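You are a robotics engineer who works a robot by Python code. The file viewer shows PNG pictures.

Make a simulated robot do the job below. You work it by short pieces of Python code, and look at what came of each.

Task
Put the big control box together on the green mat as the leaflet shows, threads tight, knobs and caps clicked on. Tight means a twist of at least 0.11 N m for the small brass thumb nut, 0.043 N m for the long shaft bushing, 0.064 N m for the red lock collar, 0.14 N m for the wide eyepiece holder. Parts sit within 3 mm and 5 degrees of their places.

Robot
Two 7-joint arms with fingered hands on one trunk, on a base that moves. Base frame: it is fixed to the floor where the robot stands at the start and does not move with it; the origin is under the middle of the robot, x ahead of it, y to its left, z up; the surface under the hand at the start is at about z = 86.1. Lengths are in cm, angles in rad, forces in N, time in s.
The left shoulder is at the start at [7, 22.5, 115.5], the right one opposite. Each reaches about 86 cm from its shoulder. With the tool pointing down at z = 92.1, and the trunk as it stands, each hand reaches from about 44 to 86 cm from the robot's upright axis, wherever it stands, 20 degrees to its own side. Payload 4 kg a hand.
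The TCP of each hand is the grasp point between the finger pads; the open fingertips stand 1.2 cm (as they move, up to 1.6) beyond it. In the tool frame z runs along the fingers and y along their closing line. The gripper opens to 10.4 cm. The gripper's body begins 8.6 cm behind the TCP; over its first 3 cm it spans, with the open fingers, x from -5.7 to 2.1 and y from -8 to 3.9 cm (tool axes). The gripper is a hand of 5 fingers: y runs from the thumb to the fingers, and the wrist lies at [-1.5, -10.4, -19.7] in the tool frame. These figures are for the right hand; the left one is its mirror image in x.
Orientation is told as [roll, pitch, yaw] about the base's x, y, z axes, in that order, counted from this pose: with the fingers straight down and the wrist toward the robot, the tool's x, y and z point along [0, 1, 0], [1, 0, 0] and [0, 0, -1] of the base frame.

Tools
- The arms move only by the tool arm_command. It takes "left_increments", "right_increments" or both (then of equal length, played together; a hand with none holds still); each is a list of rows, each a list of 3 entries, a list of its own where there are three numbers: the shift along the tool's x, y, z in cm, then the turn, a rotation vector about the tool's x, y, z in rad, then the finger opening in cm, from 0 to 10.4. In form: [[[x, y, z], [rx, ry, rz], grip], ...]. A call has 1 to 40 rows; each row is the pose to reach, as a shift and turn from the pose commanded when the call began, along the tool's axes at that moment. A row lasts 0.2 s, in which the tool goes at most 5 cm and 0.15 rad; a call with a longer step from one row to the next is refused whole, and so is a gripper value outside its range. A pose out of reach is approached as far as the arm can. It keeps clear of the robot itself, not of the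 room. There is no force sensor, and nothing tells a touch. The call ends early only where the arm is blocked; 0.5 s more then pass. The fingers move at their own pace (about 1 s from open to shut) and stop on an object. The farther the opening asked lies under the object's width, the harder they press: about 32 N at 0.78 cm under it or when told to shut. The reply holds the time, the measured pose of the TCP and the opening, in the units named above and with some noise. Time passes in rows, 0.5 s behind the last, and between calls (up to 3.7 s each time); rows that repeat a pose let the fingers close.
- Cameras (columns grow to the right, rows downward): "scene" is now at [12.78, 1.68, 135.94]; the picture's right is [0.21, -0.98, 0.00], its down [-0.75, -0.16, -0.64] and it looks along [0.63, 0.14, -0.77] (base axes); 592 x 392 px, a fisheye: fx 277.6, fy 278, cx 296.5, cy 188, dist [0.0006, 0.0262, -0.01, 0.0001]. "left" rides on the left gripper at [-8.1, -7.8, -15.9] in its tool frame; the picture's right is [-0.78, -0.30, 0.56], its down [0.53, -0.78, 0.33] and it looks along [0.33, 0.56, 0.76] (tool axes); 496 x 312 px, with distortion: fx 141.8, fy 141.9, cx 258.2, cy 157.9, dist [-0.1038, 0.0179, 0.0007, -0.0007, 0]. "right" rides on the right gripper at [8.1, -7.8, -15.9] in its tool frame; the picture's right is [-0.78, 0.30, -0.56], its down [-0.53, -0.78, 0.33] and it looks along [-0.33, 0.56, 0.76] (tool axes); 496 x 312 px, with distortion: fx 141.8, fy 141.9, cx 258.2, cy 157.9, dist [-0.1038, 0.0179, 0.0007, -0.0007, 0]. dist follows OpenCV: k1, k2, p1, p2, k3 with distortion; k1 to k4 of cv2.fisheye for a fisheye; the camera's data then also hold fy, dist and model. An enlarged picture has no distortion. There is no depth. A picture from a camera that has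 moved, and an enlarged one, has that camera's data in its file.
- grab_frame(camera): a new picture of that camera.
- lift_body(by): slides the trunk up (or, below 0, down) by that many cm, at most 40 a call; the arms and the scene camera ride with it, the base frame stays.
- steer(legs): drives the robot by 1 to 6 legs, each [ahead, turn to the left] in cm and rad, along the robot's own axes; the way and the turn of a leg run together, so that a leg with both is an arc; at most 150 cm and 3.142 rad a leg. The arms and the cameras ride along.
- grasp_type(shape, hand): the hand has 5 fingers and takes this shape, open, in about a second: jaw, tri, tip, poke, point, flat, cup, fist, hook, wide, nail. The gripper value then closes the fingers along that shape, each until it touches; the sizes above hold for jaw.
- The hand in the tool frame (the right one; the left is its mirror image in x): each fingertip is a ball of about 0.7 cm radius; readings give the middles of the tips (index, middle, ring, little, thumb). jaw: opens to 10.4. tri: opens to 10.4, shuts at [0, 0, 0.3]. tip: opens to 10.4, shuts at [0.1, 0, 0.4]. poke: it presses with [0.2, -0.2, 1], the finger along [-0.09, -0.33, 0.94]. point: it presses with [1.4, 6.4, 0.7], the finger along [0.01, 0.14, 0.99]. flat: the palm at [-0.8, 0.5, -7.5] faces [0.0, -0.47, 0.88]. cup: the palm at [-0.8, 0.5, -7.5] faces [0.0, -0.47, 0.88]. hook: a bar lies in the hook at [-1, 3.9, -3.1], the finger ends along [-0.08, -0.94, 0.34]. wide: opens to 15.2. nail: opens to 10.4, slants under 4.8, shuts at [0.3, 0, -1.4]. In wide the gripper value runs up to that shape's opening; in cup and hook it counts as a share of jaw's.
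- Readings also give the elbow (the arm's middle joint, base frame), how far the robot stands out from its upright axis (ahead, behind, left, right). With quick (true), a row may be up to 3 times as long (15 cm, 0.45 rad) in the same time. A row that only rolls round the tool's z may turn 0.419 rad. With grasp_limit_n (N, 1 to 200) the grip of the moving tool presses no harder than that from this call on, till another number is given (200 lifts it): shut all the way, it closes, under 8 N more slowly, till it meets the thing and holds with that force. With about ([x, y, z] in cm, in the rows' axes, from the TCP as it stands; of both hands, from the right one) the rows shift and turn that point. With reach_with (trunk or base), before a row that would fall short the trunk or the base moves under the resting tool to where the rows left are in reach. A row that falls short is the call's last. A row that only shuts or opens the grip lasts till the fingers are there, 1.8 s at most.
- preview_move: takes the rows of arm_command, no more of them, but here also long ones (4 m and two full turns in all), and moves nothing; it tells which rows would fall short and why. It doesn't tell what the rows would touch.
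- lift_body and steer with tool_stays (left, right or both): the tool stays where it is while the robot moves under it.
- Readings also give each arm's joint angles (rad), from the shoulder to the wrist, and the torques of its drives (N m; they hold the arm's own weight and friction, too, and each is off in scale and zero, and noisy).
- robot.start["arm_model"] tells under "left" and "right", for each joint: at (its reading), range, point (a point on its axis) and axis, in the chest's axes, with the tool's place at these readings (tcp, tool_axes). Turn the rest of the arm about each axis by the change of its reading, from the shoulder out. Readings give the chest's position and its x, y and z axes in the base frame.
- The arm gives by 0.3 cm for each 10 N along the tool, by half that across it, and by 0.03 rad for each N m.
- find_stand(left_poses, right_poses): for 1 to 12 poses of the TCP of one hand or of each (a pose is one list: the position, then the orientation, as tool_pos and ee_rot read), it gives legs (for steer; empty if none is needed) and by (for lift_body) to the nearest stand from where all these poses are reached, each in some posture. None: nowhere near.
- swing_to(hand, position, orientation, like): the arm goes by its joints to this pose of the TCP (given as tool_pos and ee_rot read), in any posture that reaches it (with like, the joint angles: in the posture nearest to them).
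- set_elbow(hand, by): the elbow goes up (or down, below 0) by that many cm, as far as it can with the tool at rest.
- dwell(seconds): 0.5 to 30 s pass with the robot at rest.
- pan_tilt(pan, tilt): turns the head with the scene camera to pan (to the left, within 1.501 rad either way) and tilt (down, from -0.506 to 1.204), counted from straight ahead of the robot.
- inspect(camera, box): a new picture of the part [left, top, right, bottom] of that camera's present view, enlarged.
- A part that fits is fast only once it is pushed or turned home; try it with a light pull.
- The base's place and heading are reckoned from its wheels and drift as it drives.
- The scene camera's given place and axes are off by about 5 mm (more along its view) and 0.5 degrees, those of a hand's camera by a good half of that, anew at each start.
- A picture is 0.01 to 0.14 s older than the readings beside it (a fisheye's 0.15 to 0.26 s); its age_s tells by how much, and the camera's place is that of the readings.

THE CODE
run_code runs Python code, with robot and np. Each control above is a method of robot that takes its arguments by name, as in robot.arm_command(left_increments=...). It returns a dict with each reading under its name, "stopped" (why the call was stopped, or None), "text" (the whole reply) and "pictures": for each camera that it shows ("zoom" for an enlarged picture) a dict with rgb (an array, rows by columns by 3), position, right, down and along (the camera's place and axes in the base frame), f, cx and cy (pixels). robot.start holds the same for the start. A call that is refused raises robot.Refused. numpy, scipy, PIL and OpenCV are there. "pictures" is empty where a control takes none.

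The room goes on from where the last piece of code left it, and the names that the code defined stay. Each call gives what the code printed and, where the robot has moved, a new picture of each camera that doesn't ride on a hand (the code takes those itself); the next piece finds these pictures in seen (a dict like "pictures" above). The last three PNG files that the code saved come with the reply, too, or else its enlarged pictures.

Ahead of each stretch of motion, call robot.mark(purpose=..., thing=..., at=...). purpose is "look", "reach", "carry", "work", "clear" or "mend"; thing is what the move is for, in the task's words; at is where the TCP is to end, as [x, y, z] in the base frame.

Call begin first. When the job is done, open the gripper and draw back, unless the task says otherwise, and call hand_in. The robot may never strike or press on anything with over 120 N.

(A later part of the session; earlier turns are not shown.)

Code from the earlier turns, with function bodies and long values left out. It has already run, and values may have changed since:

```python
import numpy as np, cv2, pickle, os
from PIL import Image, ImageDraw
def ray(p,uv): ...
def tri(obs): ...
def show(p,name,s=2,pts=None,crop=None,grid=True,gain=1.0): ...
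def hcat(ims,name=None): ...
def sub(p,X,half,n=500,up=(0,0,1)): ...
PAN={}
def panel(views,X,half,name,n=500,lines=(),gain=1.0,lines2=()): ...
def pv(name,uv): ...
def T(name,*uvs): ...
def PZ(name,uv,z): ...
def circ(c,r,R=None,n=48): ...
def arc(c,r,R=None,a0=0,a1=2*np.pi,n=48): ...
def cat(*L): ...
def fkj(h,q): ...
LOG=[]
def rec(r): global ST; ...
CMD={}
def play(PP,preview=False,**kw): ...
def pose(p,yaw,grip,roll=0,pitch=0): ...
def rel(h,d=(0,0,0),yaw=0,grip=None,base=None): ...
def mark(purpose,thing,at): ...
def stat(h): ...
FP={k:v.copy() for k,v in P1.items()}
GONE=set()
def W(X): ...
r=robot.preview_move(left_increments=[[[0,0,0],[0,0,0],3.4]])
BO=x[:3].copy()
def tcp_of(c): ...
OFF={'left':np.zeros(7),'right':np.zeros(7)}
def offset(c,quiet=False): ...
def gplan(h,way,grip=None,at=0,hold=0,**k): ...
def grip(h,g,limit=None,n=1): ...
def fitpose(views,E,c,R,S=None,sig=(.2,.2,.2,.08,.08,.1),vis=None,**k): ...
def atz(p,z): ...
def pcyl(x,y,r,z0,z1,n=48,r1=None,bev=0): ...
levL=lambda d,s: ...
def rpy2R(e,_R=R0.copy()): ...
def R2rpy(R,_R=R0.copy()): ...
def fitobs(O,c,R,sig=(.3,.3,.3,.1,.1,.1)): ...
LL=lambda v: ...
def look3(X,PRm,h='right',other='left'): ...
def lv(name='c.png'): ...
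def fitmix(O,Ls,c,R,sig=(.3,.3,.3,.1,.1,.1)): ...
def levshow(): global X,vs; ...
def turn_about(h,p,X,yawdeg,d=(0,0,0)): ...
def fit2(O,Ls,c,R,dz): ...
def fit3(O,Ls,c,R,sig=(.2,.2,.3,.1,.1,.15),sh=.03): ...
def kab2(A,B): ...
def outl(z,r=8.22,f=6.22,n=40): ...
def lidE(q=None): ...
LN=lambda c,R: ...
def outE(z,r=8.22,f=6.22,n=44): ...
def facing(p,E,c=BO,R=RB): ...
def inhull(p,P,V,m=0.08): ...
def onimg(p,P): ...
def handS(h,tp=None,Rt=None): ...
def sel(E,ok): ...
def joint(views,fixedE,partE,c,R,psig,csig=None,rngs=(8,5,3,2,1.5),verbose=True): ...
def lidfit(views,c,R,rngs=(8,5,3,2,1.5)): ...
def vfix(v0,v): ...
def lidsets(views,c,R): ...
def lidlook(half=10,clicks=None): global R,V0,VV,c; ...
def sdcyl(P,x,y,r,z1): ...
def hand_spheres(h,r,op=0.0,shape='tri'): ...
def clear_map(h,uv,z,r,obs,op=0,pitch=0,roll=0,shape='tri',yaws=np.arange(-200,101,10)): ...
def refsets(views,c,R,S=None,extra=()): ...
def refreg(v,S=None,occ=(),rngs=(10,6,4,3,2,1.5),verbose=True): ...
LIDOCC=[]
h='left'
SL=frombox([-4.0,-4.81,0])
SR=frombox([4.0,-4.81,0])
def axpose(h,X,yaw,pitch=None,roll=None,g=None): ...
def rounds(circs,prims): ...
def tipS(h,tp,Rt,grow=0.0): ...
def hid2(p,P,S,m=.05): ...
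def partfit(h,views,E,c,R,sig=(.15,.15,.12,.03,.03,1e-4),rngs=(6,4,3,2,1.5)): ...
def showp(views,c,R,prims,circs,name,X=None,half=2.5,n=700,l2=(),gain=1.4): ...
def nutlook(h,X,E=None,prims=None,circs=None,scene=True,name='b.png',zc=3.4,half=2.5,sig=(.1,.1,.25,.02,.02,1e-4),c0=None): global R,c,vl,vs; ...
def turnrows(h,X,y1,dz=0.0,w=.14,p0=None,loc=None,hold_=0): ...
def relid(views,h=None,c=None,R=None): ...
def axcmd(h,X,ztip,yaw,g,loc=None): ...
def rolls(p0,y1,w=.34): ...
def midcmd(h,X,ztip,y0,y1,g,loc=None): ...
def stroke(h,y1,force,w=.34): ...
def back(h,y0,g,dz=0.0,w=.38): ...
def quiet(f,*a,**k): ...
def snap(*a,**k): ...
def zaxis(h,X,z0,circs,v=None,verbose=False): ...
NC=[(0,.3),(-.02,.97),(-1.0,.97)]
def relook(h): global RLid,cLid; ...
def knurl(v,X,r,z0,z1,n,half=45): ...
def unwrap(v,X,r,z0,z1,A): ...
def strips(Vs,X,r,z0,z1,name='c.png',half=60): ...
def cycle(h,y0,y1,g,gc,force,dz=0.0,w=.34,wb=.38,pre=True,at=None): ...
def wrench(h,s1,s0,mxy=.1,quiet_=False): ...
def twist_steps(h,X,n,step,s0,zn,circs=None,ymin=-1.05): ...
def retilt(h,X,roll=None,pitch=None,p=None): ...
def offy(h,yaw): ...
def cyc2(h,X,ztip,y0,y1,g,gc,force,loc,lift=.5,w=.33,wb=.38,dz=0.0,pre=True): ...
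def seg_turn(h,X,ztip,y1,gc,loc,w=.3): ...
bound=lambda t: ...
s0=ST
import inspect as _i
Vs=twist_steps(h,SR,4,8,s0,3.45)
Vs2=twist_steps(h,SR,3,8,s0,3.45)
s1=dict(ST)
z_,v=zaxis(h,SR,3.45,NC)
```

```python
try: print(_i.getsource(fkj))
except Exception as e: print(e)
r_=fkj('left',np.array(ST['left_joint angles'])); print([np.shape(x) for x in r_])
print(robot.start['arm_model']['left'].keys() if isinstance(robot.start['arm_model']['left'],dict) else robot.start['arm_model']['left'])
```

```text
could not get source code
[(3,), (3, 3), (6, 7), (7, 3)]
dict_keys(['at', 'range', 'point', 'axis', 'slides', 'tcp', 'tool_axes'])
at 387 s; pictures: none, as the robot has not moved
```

```python
from scipy.spatial.transform import Rotation as Rot_
def links(h,q):
    M=robot.start['arm_model'][h]; Rk=np.eye(3); tk=np.zeros(3); A=[];P=[];RR=[]
    for j in range(7):
        a=Rk@np.array(M['axis'][j]); p=Rk@np.array(M['point'][j])+tk
        Rj=Rot_.from_rotvec(a/np.linalg.norm(a)*(q[j]-M['at'][j])).as_matrix(); Rk=Rj@Rk; tk=Rj@(tk-p)+p
        A.append(a);P.append(p/100);RR.append(Rk)
    return A,P,RR
def regs(h,q):
    A,P,RR=links(h,q); z=np.array([0,0,1.]); Y=np.zeros((7,28))
    for j in range(7):
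        for k in range(j,7):
            Y[j,4*k]=A[j]@np.cross(P[k]-P[j],z)
            for i in range(3): Y[j,4*k+1+i]=A[j]@np.cross(RR[k][:,i],z)*.1
    return Y
def gravfit(h):
    D=[L for L in LOG if h+'_joint torques' in L]; Q=np.array([L[h+'_joint angles'] for L in D]); Tq=np.array([L[h+'_joint torques'] for L in D])
    Y=np.array([regs(h,q) for q in Q]); out=[]
    for j in range(7):
        X=np.c_[Y[:,j],np.ones(len(Q))]; w=np.ones(len(Q))
        for it in range(30):
            b=np.linalg.solve((X*w[:,None]).T@X+1e-4*np.eye(29),(X*w[:,None]).T@Tq[:,j]); r=Tq[:,j]-X@b; s=1.48*np.median(abs(r)); w=1/(1+(r/(2*s))**2)
        out.append(b); print(j,'sd %.3f'%s,end='; ')
    return np.array(out)
GB={k:gravfit(k) for k in ('left','right')}
def tres(h,L): return np.array(L[h+'_joint torques'])-(np.c_[regs(h,L[h+'_joint angles']),np.ones(7)]*GB[h]).sum(1)
print()
def wr2(h,L,L0):
    a=dict(L); b=dict(L); a[h+'_joint torques']=tres(h,L); b[h+'_joint torques']=tres(h,L0); return wrench(h,a,b)
for L in [s0]+LOG[-9:]:
    print(round(np.degrees(L['left_ee_rot'][2]),1),tres('left',L).round(2),end=''); wr2('left',L,LOG[-1])
```

```text
0 sd 0.635; 1 sd 0.319; 2 sd 0.462; 3 sd 0.246; 4 sd 0.128; 5 sd 0.091; 6 sd 0.027; 0 sd 0.210; 1 sd 0.202; 2 sd 0.151; 3 sd 0.157; 4 sd 0.030; 5 sd 0.035; 6 sd 0.021; 
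-45.0 [ 0.83 -0.27  0.61  0.35  0.01 -0.04  0.03]  F tool [-0.6 -0.6 -0.2] Mz 0.046 +- 0.066 res [-0.9  1.6  0.1  0.   0.1  0.4 -0. ]
-45.0 [ 1.3   0.19  1.87 -0.67 -0.55  0.26  0.03]  F tool [ 1.   1.9 -1.7] Mz 0.023 +- 0.066 res [-0.   0.8 -0.4  0.5 -0.3  0.2  0.1]
-52.8 [ 1.24  0.09  2.25 -0.03 -0.43  0.49  0.03]  F tool [ 0.3  1.3 -3. ] Mz 0.002 +- 0.067 res [ 0.5  0.3 -0.2 -0.2  0.2  0.1 -0. ]
-60.9 [ 1.44 -1.3   1.93  0.61  0.07  0.57  0.03]  F tool [-1.4  1.3 -2.8] Mz -0.077 +- 0.069 res [-0.7  2.  -0.3  0.6 -0.1  0.5 -0. ]
-68.8 [ 0.77 -1.17  2.55  0.12 -0.07  0.6  -0.04]  F tool [-0.1  1.7 -3.3] Mz -0.140 +- 0.069 res [ 1.1  2.1 -1.3  1.  -0.1  0.7 -0. ]
-77.1 [ 0.46 -1.3   2.31  0.   -0.02  0.54 -0.03]  F tool [ 0.2  1.9 -2.6] Mz -0.126 +- 0.070 res [ 1.3  2.4 -1.3  1.2 -0.1  0.8 -0.1]
-84.9 [ 0.53 -1.55  1.66  0.8   0.28  0.47 -0.02]  F tool [-1.   2.4 -1.9] Mz -0.155 +- 0.070 res [ 0.2  1.7 -0.6  0.5  0.2  0.5 -0.1]
-92.8 [ 0.74 -1.8   1.9   0.68  0.42  0.35 -0.05]  F tool [-0.8  2.  -2.8] Mz -0.225 +- 0.069 res [ 0.3  2.4 -0.7  1.3  0.   0.6 -0.2]
-101.1 [-0.1  -1.63  1.35  1.68  1.04 -0.01  0.03]  F tool [-3.5  2.5 -2.8] Mz -0.239 +- 0.070 res [ 0.7  1.  -0.4  1.1 -0.3  0.3 -0. ]
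-101.1 [ 0.38  0.48  0.73  0.08 -0.12  0.04  0.01]  F tool [0. 0. 0.] Mz 0.000 +- 0.068 res [0. 0. 0. 0. 0. 0. 0.]
at 387 s; pictures: none, as the robot has not moved
```

```python
LIDOCC.append(pcyl(SR[0],SR[1],1.0,BO[2]+2,BO[2]+3.45))
PT={k:W(np.array(v)) for k,v in dict(w1=(67.39,-16.2,86.0),w2=(62.22,-17.79,86.0),red=(62.40,34.41,88.01),bush=(63.33,-11.74,87.37),sk=(65.4,27.62,87.17),bk=(47.07,-15.07,87.32),hold=(65.46,14.05,88.85),eye=(65.98,-.72,91.09),blue=(56.22,-9.01,86.84),yel=(45.98,-7.64,86.84)).items()}
for k,v in PT.items(): print(k,v.round(2))
print(FP.keys(),GONE)
r=robot.inspect(camera='scene',box=[325,85,405,150]); Image.fromarray(r['pictures']['zoom']['rgb']).save('a.png')
r=robot.inspect(camera='scene',box=[385,95,480,175]); Image.fromarray(r['pictures']['zoom']['rgb']).save('b.png')
r=robot.grab_frame(camera='right'); show(r['pictures']['right'],'c.png',2,grid=False)
```

```text
Traceback (most recent call last):
  File "code216", line 2, in <module>
    PT={k:W(np.array(v)) for k,v in dict(w1=(67.39,-16.2,86.0),w2=(62.22,-17.79,86.0),red=(62.40,34.41,88.01),bush=(63.33,-11.74,87.37),sk=(65.4,27.62,87.17),bk=(47.07,-15.07,87.32),hold=(65.46,14.05,88.85),eye=(65.98,-.72,91.09),blue=(56.22,-9.01,86.84),yel=(45.98,-7.64,86.84)).items()}
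          ~^^^^^^^^^^^^^
  File "code27", line 6, in W
    ks=[k for k in P1 if not k.startswith('lf')]; A=np.array([P1[k] for k in ks]);B=np.array([FP[k] for k in ks])
                             ^^^^^^^^^^^^
AttributeError: 'numpy.ndarray' object has no attribute 'startswith'
at 387 s; pictures: none, as the robot has not moved
```

```python
import subprocess,os
print(os.getcwd()); print(subprocess.run("ls; grep -n 'P1\\b' *.py | head -20",shell=True,capture_output=True,text=True).stdout)
print({k:np.round(v,2).tolist() for k,v in FP.items()},GONE)
```

```text
/workdir/runs/start0
V0.pkl
a.png
b.png
c.png
d.png
lib.py
lib10.py
lib11.py
lib12.py
lib13.py
lib14.py
lib15.py
lib2.py
lib3.py
lib4.py
lib5.py
lib6.py
lib7.py
lib8.py
lib9.py
now.json
pics
printed.txt

{'lf0': [82.75, -11.85, 94.18], 'lf1': [82.15, -8.24, 94.21], 'lf2': [83.12, -14.01, 94.18], 'lf5': [79.02, 7.66, 93.49], 'lf11': [79.72, 3.16, 93.37], 'lf12': [77.05, 19.03, 93.37], 'lf15': [77.63, 15.77, 93.44], 'lf17': [78.38, 11.11, 93.4], 'lf18': [76.6, 21.76, 93.38], 'lf19': [78.79, -6.66, 88.94], 'lf21': [80.94, -4.51, 93.24], 'lf22': [76.77, 24.14, 94.37], 'lf23': [81.54, -11.25, 92.31], 'lf28': [80.96, 0.85, 94.82], 'lf29': [80.58, 12.91, 97.64], 'lf30': [78.96, -3.81, 90.05], 'lf31': [77.77, 3.13, 90.02], 'lf32': [77.19, 12.02, 91.59], 'lf33': [75.92, 20.45, 91.85], 'lf34': [79.9, -8.0, 90.45], 'lf36': [79.98, 10.22, 95.9], 'lf39': [80.54, 15.46, 98.32], 'lf41': [79.16, -0.74, 91.28], 'lf42': [79.12, -9.98, 88.56], 'lf43': [80.8, -14.78, 90.07], 'lf44': [79.68, -13.05, 88.61], 'lf47': [75.91, 14.4, 90.11], 'lf49': [74.3, 17.49, 88.26], 'lf50': [75.54, 9.81, 88.11], 'lf51': [81.78, -13.67, 91.99], 'lf53': [75.52, 22.79, 91.85], 'lf55': [75.72, 12.12, 89.11], 'lf56': [77.49, 6.12, 90.38], 'lf58': [78.48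, 18.6, 95.67], 'lf59': [79.62, 21.2, 98.41], 'lf60': [77.95, -4.71, 88.05], 'lf62': [73.99, 23.26, 89.4], 'lf63': [74.48, 20.04, 89.31], 'lf64': [79.81, 22.96, 99.24], 'lf65': [77.62, 0.6, 89.07], 'lf66': [78.06, -7.95, 87.31], 'lf67': [79.95, -5.0, 91.35], 'lf68': [78.26, 23.61, 96.78], 'matBL': [67.5, 43.79, 86.03], 'matBR': [78.15, -19.42, 86.02], 'matFR': [43.26, -25.2, 85.94], 'matFL': [32.68, 37.74, 85.97], 'w1': [67.68, -16.03, 86.21], 'bush': [63.54, -11.52, 87.63], 'red': [62.18, 34.29, 88.25], 'lidG': [55.98, 31.45, 88.06], 'lidR': [55.6, 25.49, 88.06], 'lidL': [47.71, 24.11, 88.06], 'lidY': [50.03, 33.85, 88.06], 'nut1': [37.01, 35.58, 87.47], 'nut2': [39.2, 27.37, 87.48], 'bossY': [51.5, 6.1, 89.29], 'bossG': [46.11, 2.7, 89.3], 'wideFL': [45.48, 11.68, 88.49], 'wideBL': [48.81, 10.09, 88.49], 'wideBR': [46.07, 4.44, 88.5], 'wideFR': [42.79, 6.0, 88.51], 'narBL': [52.74, 10.97, 88.47], 'narBR': [50.13, 5.53, 88.46], 'narFR': [47.56, 6.72, 88.47], 'sqBL': [51.15, 13.92, 88.78], 'sqFL': [49.12, 14.91, 88.79], 'sqFR': [48.19, 12.86, 88.78]} {'lidR', 'nut2', 'lidY', 'lidL', 'lidG', 'nut1'}
at 387 s; pictures: none, as the robot has not moved
```

```python
A_=np.array([(67.39,-16.2),(63.33,-11.74),(62.40,34.41)])@[1,1j]; B_=np.array([FP[k][:2] for k in ('w1','bush','red')])@[1,1j]
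ab_=np.linalg.lstsq(np.c_[A_,np.ones(3)],B_,rcond=None)[0]; print(ab_,abs(ab_[0]),np.degrees(np.angle(ab_[0])))
def W(X):
    z=ab_[0]*(X[0]+1j*X[1])+ab_[1]; return np.array([z.real,z.imag,X[2]+.23])
PT={k:W(np.array(v)) for k,v in dict(w1=(67.39,-16.2,86.0),w2=(62.22,-17.79,86.0),red=(62.40,34.41,88.01),bush=(63.33,-11.74,87.37),sk=(65.4,27.62,87.17),bk=(47.07,-15.07,87.32),hold=(65.46,14.05,88.85),eye=(65.98,-.72,91.09),blue=(56.22,-9.01,86.84),yel=(45.98,-7.64,86.84)).items()}
for k,v in PT.items(): print(k,v.round(2))
print(os.listdir('pics')[-20:])
r=robot.inspect(camera='scene',box=[325,85,405,150]); Image.fromarray(r['pictures']['zoom']['rgb']).save('a.png')
r=robot.inspect(camera='scene',box=[385,95,480,175]); Image.fromarray(r['pictures']['zoom']['rgb']).save('b.png')
r=robot.grab_frame(camera='right'); show(r['pictures']['right'],'c.png',2,grid=False)
```

```text
[0.99+0.01j 0.47-0.54j] 0.9944415750546747 0.5771051470975304
w1 [ 67.65 -15.98  86.23]
w2 [ 62.52 -17.61  86.23]
red [62.18 34.3  88.24]
bush [ 63.57 -11.58  87.6 ]
sk [65.23 27.58 87.4 ]
bk [ 47.43 -15.06  87.55]
hold [65.43 14.08 89.08]
eye [66.09 -0.6  91.32]
blue [56.47 -8.94 87.07]
yel [46.27 -7.68 87.07]
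['2843_zoom.png', '1410_right.png', '3386_zoom.png', '4817_zoom.png', '1166_zoom.png', '2460_scene.json', '1396_zoom.png', '3248_zoom.json', '3089_left.json', '2076_zoom.json', '2462_zoom.png', '4672_zoom.png', '3352_zoom.png', '4009_zoom.png', '1578_zoom.png', '2868_zoom.png', '2194_zoom.png', '2407_scene.json', '123_zoom.png', '671_scene.png']
at 387 s; pictures: a.png, b.png, c.png
```

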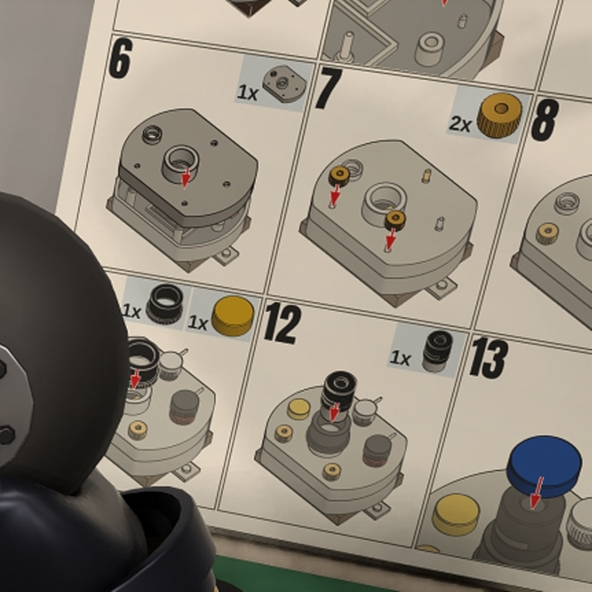

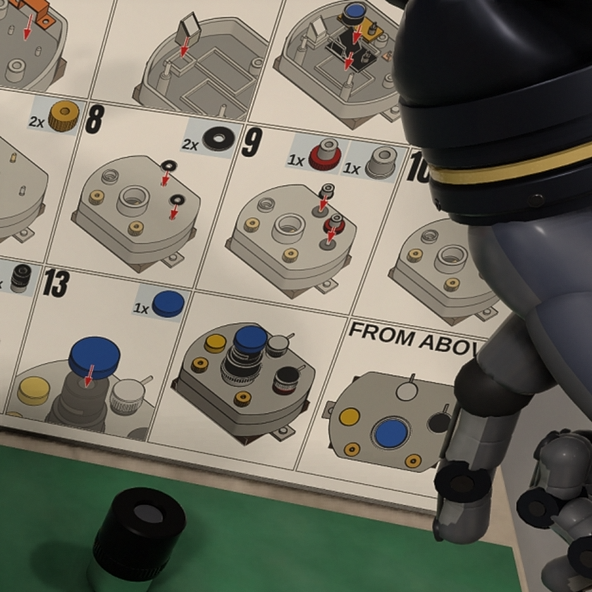

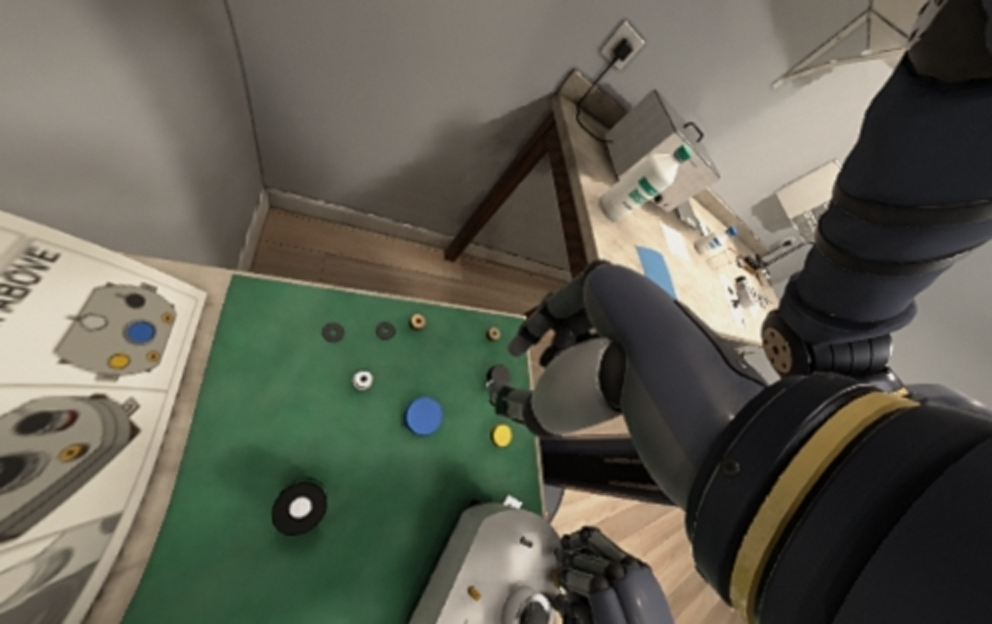

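```python
Xm=(PT['w1']+PT['w2']+PT['bush'])/3
ur=snap('right',Xm,6,1.2,add=False); us=snap('scene',Xm,6,1.2,add=False)
hcat([panel([v],Xm,6,None,900,gain=1.5,lines=[circ(PT['w1'],1.13),circ(PT['w2'],1.13),circ(PT['bush'],.79)]) for v in (ur,us)],'a.png')
```

```text
at 387 s; pictures: a.png
```

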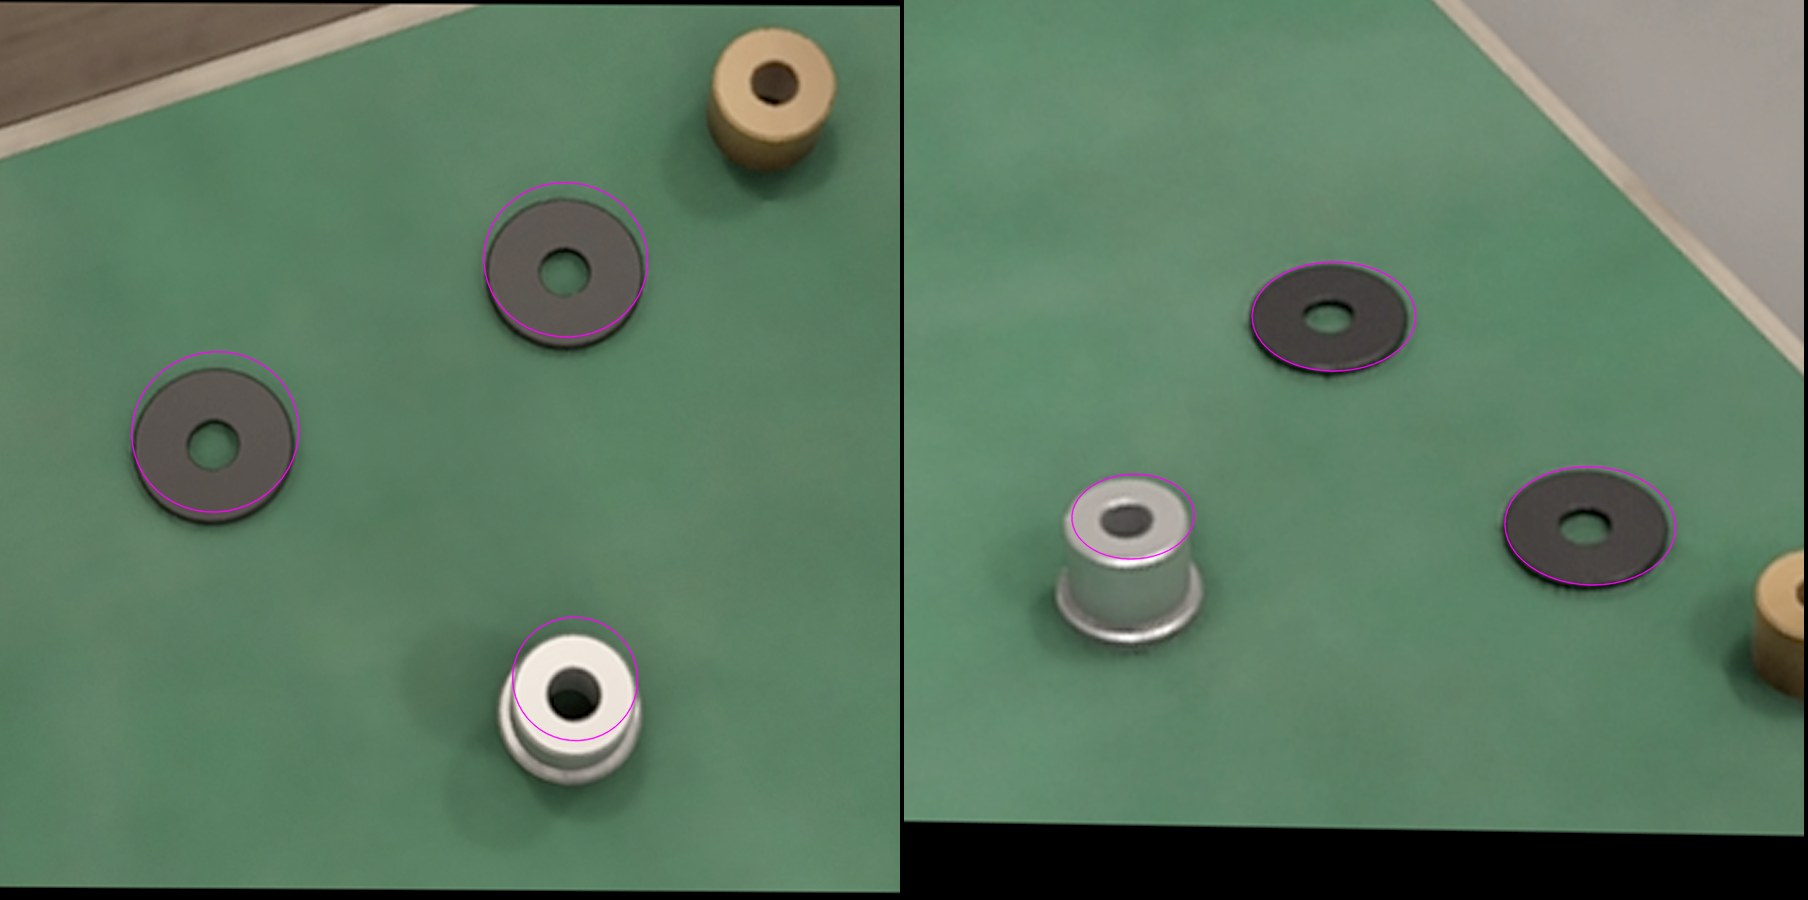

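```python
mark('reach','washer',PT['w1']+[0,0,2.5])
r=robot.grasp_type(shape='nail',hand='right'); rec(r); CMD['right'][6]=10.4; print(r['right_fingertips'])
PL=gplan('left',[rel('left',dz=3) if 'dz' in _i.signature(rel).parameters else None],2.6) if False else None
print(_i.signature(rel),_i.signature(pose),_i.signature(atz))
a=CMD['left'].copy(); a[2]+=3.2
PL=gplan('left',[a,pose([50,19,98.5],-55,3.2),pose([PT['red'][0],PT['red'][1],94],0,3.2),pose([PT['red'][0],PT['red'][1],90.6],0,3.2)],3.2,at=3)
PR=gplan('right',[pose([PT['w1'][0],PT['w1'][1],93],-107,3.3),pose([PT['w1'][0],PT['w1'][1],88.3],-107,3.3)],3.3)
print(len(PL),len(PR)); print(play({'left':PL,'right':PR},preview=True))
```

```text
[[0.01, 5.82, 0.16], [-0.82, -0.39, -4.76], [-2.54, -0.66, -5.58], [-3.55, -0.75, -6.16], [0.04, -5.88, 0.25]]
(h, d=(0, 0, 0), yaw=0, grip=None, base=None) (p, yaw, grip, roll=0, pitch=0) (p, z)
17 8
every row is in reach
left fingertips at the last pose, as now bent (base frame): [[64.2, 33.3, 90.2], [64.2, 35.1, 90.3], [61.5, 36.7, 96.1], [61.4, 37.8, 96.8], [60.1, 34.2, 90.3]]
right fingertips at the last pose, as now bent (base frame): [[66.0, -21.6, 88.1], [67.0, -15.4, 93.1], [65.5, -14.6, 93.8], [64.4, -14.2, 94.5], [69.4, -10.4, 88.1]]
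at 388 s; pictures: scene
```

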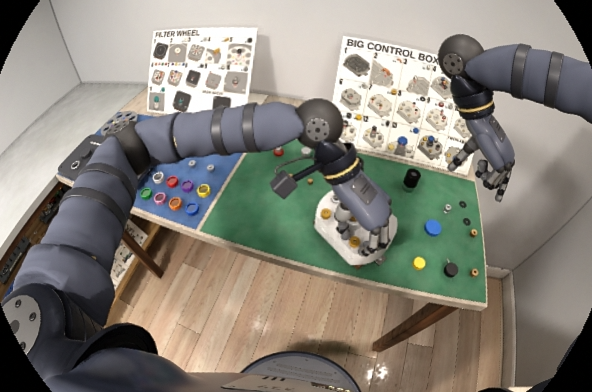

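```python
play({'left':PL,'right':PR}); stat('left'); stat('right')
ur=snap('right',PT['w1']+[0,0,1],5,1.2,add=False); us=snap('scene',PT['w1']+[0,0,1],5,1.2,add=False); offset(ur)
tp,Rt=tcp_of(ur); tt=np.array(ST['right_fingertips'])[[0,4]]@Rt.T+tp
hcat([panel([v],PT['w1']+[0,0,1.2],4,None,900,gain=1.6,lines=[circ(PT['w1'],1.13),circ(tt[0],.72),circ(tt[1],.72)]) for v in (ur,us)],'a.png'); print(tt)
```

```text
left t 393.8 pos [62.08, 34.15, 90.52] rot [-0.003, 0.003, 0.002] gap 3.19 | cmd [62.18 34.3  90.6 ] [0. 0. 0.] 3.2
   q [1.478, 0.703, -1.571, 1.51, 1.121, -0.972, 0.679] tips [[-0.92, 2.27, 0.44], [0.82, 2.27, 0.31], [2.52, -0.69, -5.53], [3.63, -0.77, -6.21], [-0.03, -2.35, 0.23]] chest [2.94, 0.41, 114.93]
right t 393.8 pos [67.62, -15.82, 88.27] rot [-0.001, -0.001, -1.87] gap 3.3 | cmd [ 67.65 -15.98  88.3 ] [   0.    0. -107.] 3.3
   q [1.801, 0.449, -2.288, 1.154, -1.381, 1.702, -0.443] tips [[0.15, 2.26, -1.38], [-0.91, -0.34, -4.73], [-2.54, -0.66, -5.58], [-3.55, -0.75, -6.16], [0.15, -2.35, -1.45]] chest [2.94, 0.41, 114.93]
right seen-cmd [ 0.11  0.12 -0.  ] [-0.03  0.05 -0.16]  raw-cmd [ 0.11  0.12 -0.  ] [-0.03  0.05 -0.16]
[[ 67.24 -18.06  89.68]
 [ 68.6  -13.65  89.75]]
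at 394 s; pictures: scene, a.png
```

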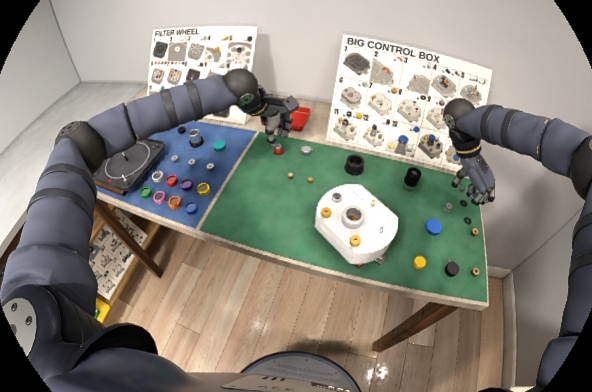

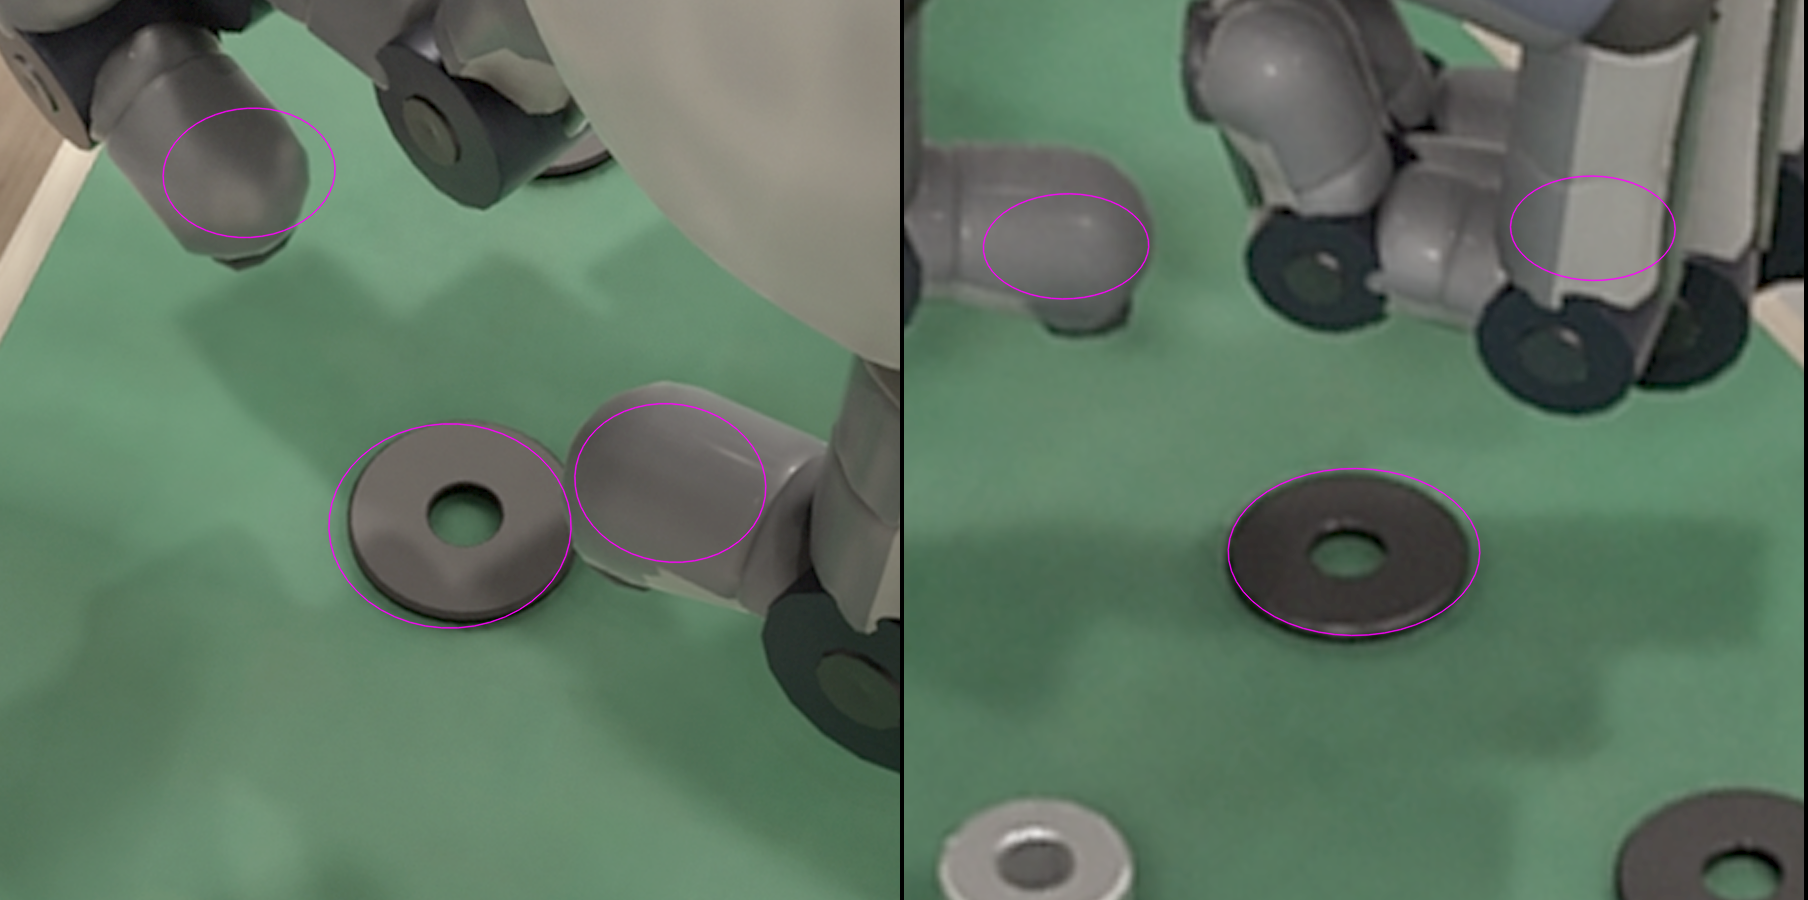

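```python
Xn=tt.mean(0)-[0,0,.6]
ur2=snap('right',Xn,4,1.3,add=False); us2=snap('scene',Xn,4,1.3,add=False); ul2=snap('left',Xn,5,1.3,add=False)
panel([us2],Xn,4,'a.png',1000,gain=1.7); panel([ur2],Xn,4,'b.png',1000,gain=1.7); panel([ul2],Xn,5,'c.png',1000,gain=1.7)
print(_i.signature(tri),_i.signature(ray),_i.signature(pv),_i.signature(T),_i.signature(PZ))
print(subprocess.run("grep -n -A12 'def panel\\|def pv\\|def T(\\|def PZ\\|def offset\\|def tcp_of\\|def hold(\\|def held\\|def fitcirc' *.py | head -150",shell=True,capture_output=True,text=True).stdout)
```

```text
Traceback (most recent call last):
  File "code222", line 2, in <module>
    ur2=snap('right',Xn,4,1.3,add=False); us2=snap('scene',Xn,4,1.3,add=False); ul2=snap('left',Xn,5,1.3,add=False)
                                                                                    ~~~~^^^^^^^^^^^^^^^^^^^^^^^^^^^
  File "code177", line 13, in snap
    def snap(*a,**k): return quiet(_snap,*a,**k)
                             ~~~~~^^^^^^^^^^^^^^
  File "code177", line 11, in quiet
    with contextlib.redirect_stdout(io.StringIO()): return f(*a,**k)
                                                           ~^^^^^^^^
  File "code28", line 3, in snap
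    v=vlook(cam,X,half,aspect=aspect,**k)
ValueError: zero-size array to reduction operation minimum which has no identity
at 394 s; pictures: 4949_zoom.png, 4950_zoom.png, 4952_zoom.png
```

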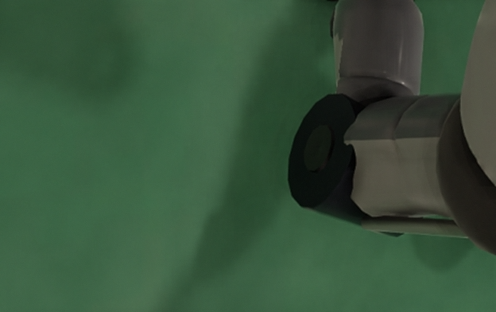

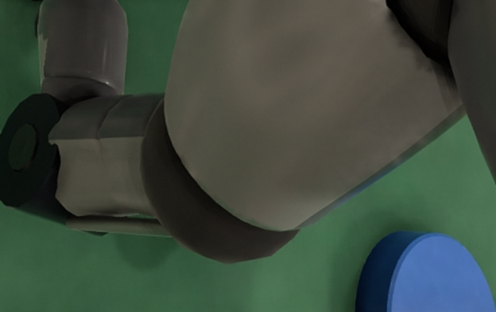

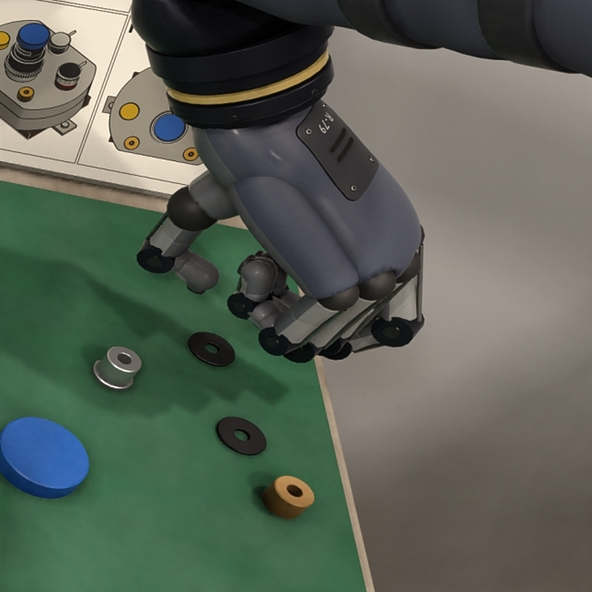

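```python
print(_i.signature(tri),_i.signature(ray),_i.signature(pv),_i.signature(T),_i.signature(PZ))
print(subprocess.run("grep -h -A9 'def panel\\|def pv\\|def T(\\|def PZ\\|def offset\\|def tcp_of\\|def hold(\\|def held\\|def fitcirc' *.py | head -110",shell=True,capture_output=True,text=True).stdout)
hcat([panel([v],tt[k]-[0,0,.6],1.8,None,480,gain=1.8) for k in (0,1) for v in (ur2,us2)],'a.png')
```

```text
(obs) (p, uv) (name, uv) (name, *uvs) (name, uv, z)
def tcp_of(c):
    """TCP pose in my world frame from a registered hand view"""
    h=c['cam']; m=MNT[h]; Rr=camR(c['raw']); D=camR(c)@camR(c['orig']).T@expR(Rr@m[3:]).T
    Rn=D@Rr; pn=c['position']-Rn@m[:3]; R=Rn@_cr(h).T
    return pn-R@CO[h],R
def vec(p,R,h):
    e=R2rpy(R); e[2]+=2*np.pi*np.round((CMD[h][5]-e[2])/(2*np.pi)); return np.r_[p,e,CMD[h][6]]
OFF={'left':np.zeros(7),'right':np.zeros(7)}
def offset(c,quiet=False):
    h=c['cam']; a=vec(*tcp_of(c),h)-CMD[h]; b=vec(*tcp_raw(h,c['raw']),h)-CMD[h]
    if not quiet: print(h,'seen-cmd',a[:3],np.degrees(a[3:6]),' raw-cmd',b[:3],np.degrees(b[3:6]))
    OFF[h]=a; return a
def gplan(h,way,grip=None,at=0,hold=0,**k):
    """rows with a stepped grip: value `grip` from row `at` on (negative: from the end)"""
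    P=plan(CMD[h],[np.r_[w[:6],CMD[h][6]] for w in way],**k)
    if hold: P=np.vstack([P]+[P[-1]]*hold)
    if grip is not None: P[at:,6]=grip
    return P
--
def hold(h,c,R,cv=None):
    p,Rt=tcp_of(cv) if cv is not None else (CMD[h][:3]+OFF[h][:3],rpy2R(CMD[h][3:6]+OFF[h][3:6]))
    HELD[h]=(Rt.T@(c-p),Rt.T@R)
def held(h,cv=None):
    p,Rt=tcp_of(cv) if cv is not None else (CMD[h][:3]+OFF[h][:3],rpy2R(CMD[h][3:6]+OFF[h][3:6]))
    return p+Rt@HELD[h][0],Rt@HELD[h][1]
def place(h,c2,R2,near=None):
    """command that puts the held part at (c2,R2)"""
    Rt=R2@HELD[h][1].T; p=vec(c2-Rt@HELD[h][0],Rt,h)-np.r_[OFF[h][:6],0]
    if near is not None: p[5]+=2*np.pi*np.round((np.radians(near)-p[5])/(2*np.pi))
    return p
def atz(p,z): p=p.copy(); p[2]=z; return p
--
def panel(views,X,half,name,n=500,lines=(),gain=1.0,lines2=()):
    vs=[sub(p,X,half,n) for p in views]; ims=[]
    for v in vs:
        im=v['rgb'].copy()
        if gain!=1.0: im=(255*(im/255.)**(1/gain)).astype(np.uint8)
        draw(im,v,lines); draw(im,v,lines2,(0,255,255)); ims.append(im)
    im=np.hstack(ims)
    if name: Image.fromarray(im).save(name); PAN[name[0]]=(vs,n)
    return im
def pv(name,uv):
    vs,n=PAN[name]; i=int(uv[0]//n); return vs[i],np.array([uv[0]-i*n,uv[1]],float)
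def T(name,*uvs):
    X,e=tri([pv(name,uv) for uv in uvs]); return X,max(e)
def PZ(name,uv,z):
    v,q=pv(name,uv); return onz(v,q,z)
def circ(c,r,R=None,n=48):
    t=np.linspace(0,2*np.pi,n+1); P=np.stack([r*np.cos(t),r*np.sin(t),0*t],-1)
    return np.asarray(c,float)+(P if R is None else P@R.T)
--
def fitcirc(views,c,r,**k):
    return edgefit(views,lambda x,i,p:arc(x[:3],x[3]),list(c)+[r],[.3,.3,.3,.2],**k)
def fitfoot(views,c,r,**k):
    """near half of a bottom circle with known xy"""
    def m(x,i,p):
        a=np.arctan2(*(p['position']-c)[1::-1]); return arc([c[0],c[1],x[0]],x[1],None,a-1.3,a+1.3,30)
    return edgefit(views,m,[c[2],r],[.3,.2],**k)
at 394 s; pictures: a.png
```

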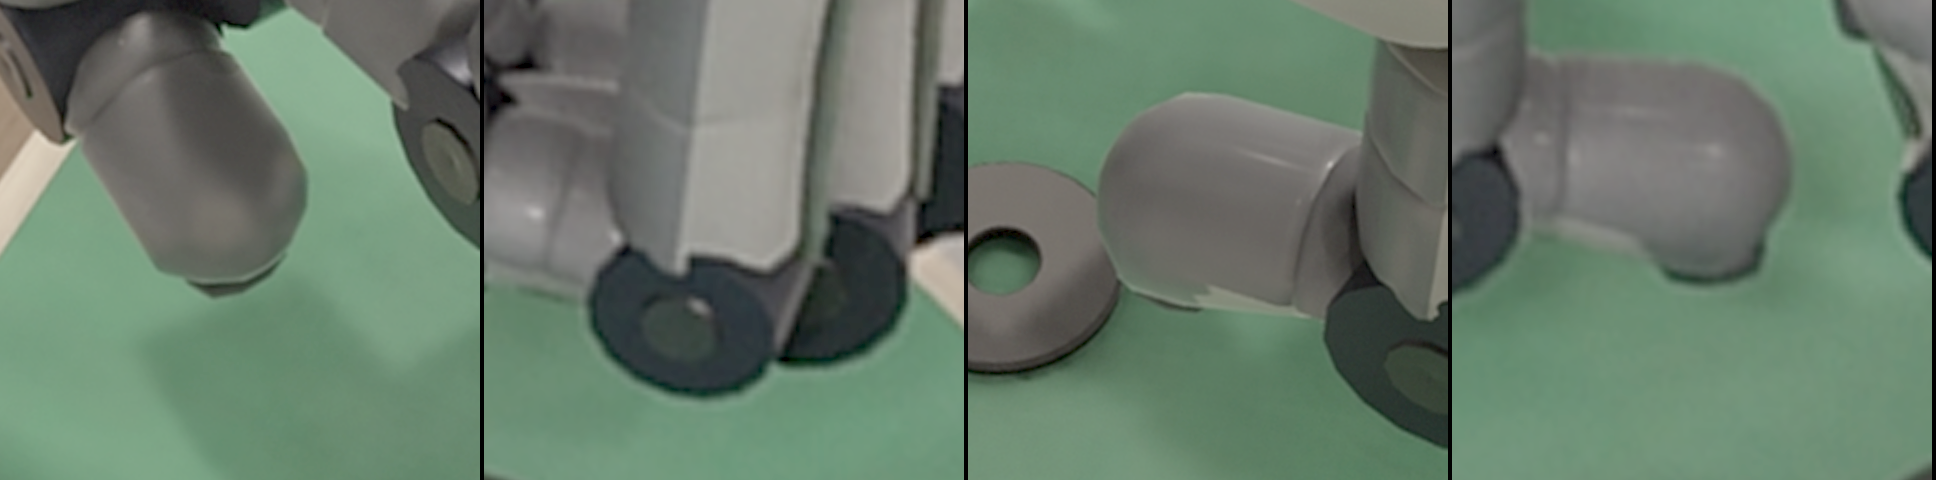

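```python
PAN['q']=([sub(v,tt[k]-[0,0,.6],1.8,480) for k in (0,1) for v in (ur2,us2)],484)
tp,Rt=tcp_of(ur2)
for dz in (.6,.75,.9,1.05):
    print(dz,[ (Rt.T@(PZ('q',uv,tt[k][2]-dz)-tt[k])).round(2).tolist() for k,uv in ((0,(188,283)),(0,(218,294)),(0,(286,256)),(1,(1200,311)),(1,(1140,297)),(1,(1662,272)),(1,(1715,282)),(1,(1762,258)))])
def washE(p,c,R):
    a=np.arctan2(*((p['position']-c)@R)[1::-1])
    return cat(arc([0,0,0],1.1,None,a+1.4,a+4.9,26),arc([0,0,-.13],1.12,None,a-1.3,a+1.3,22),arc([0,0,0],.355,None,a-1.3,a+1.3,10),arc([0,0,-.13],.345,None,a+2.1,a+4.2,8))
WP=[pcyl(0,0,1.12,-.14,0)]
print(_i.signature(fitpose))
c1,R1=partfit('right',[ur,us],washE,PT['w1']+[0,.12,0],np.eye(3),(.2,.2,.15,1e-4,1e-4,1e-4)); print(c1)
showp([ur,us],c1,R1,WP,[(0,1.1),(0,.355),(-.13,.345)],'a.png',c1,1.8)
```

```text
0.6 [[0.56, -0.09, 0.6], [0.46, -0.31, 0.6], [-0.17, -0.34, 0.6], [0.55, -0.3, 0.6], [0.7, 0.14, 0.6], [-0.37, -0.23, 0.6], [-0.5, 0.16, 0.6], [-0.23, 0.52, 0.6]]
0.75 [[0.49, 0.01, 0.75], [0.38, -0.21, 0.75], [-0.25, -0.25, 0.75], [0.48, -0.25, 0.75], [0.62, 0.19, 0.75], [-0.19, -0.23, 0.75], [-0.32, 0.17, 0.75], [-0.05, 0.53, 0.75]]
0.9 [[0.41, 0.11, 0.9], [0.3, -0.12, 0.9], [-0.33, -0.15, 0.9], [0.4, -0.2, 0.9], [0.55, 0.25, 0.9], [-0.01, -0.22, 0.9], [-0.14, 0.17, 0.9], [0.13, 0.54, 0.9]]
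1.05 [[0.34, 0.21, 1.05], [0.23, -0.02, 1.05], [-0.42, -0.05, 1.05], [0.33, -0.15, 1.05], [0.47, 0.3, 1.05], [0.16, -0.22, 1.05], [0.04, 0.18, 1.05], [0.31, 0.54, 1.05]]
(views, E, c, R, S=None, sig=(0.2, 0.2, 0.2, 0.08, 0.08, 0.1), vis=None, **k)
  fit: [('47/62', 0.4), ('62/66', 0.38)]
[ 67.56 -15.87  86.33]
at 394 s; pictures: a.png
```

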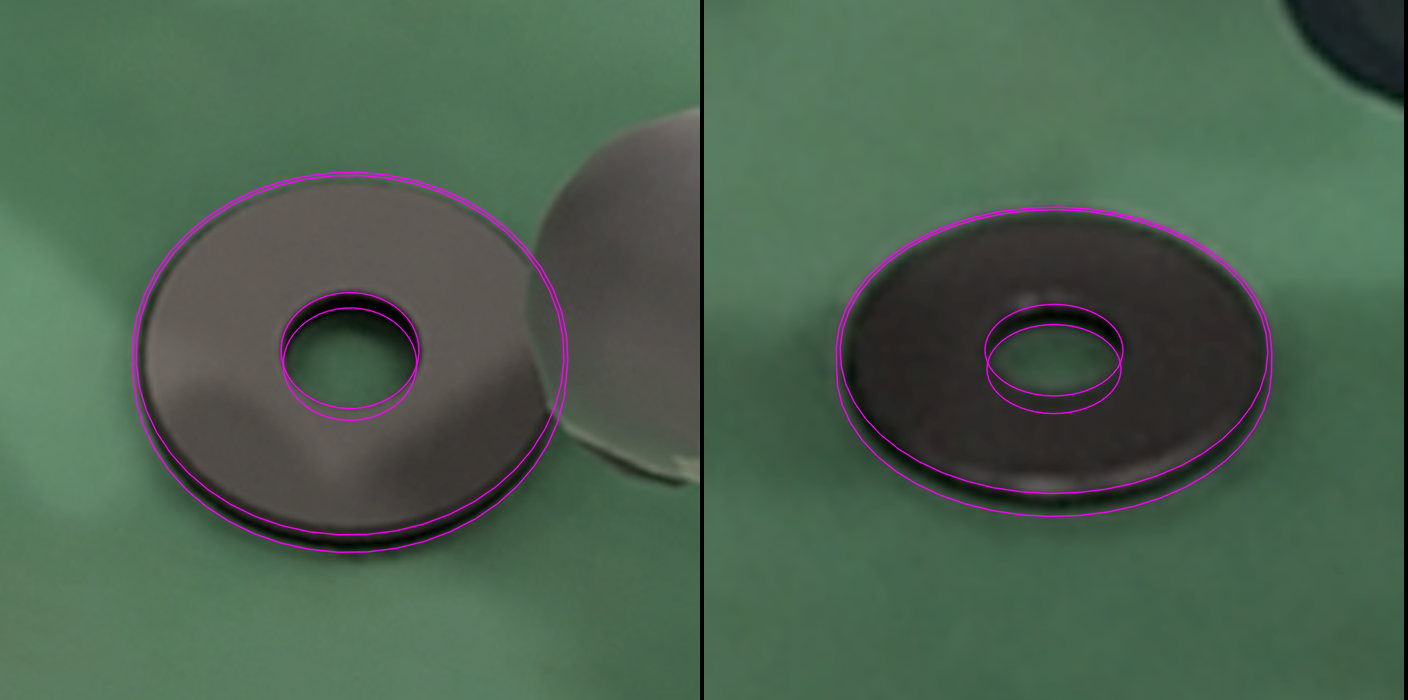

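```python
h='right'; sR0=dict(ST)
def nailpose(h,X,yaw,z,g=3.3,lx=.23):
    p=pose([X[0],X[1],z],yaw,g); p[:3]-=rpy2R(p[3:6])@[lx,0,0]; p[:3]-=OFF[h][:3]; return p
t=nailpose(h,c1,-107,85.72); mark('reach','washer',t[:3])
play({h:gplan(h,[atz(t,87.3),t],3.3,v=1.0)}); stat(h); wr2(h,ST,sR0)
def wlook(X,name='a.png',half=3.2,scene=True,lines=()):
    global ur,us
    ur=snap('right',X,4,1.2,add=False); V=[ur]; offset(ur)
    if scene: us=snap('scene',X,4,1.2,add=False); V.append(us)
    hcat([panel([v],X,half,None,900,gain=1.7,lines=lines) for v in V],name)
wlook(c1)
```

```text
right t 395.1 pos [67.13, -15.95, 85.74] rot [-0.001, -0.001, -1.87] gap 3.3 | cmd [ 67.23 -15.93  85.72] [   0.    0. -107.] 3.3
   q [1.756, 0.445, -2.292, 1.154, -1.393, 1.665, -0.421] tips [[0.15, 2.26, -1.38], [-0.91, -0.34, -4.73], [-2.54, -0.66, -5.58], [-3.55, -0.75, -6.16], [0.15, -2.35, -1.45]] chest [2.94, 0.41, 114.93]
  F tool [ 0.4 -0.   0.2] Mz -0.031 +- 0.062 res [-0.1  0.5  0.4  0.1 -0.  -0.  -0. ]
right seen-cmd [ 0.23  0.02 -0.08] [-0.03  0.01 -0.18]  raw-cmd [ 0.23  0.02 -0.08] [-0.03  0.01 -0.18]
at 395 s; pictures: scene, a.png
```

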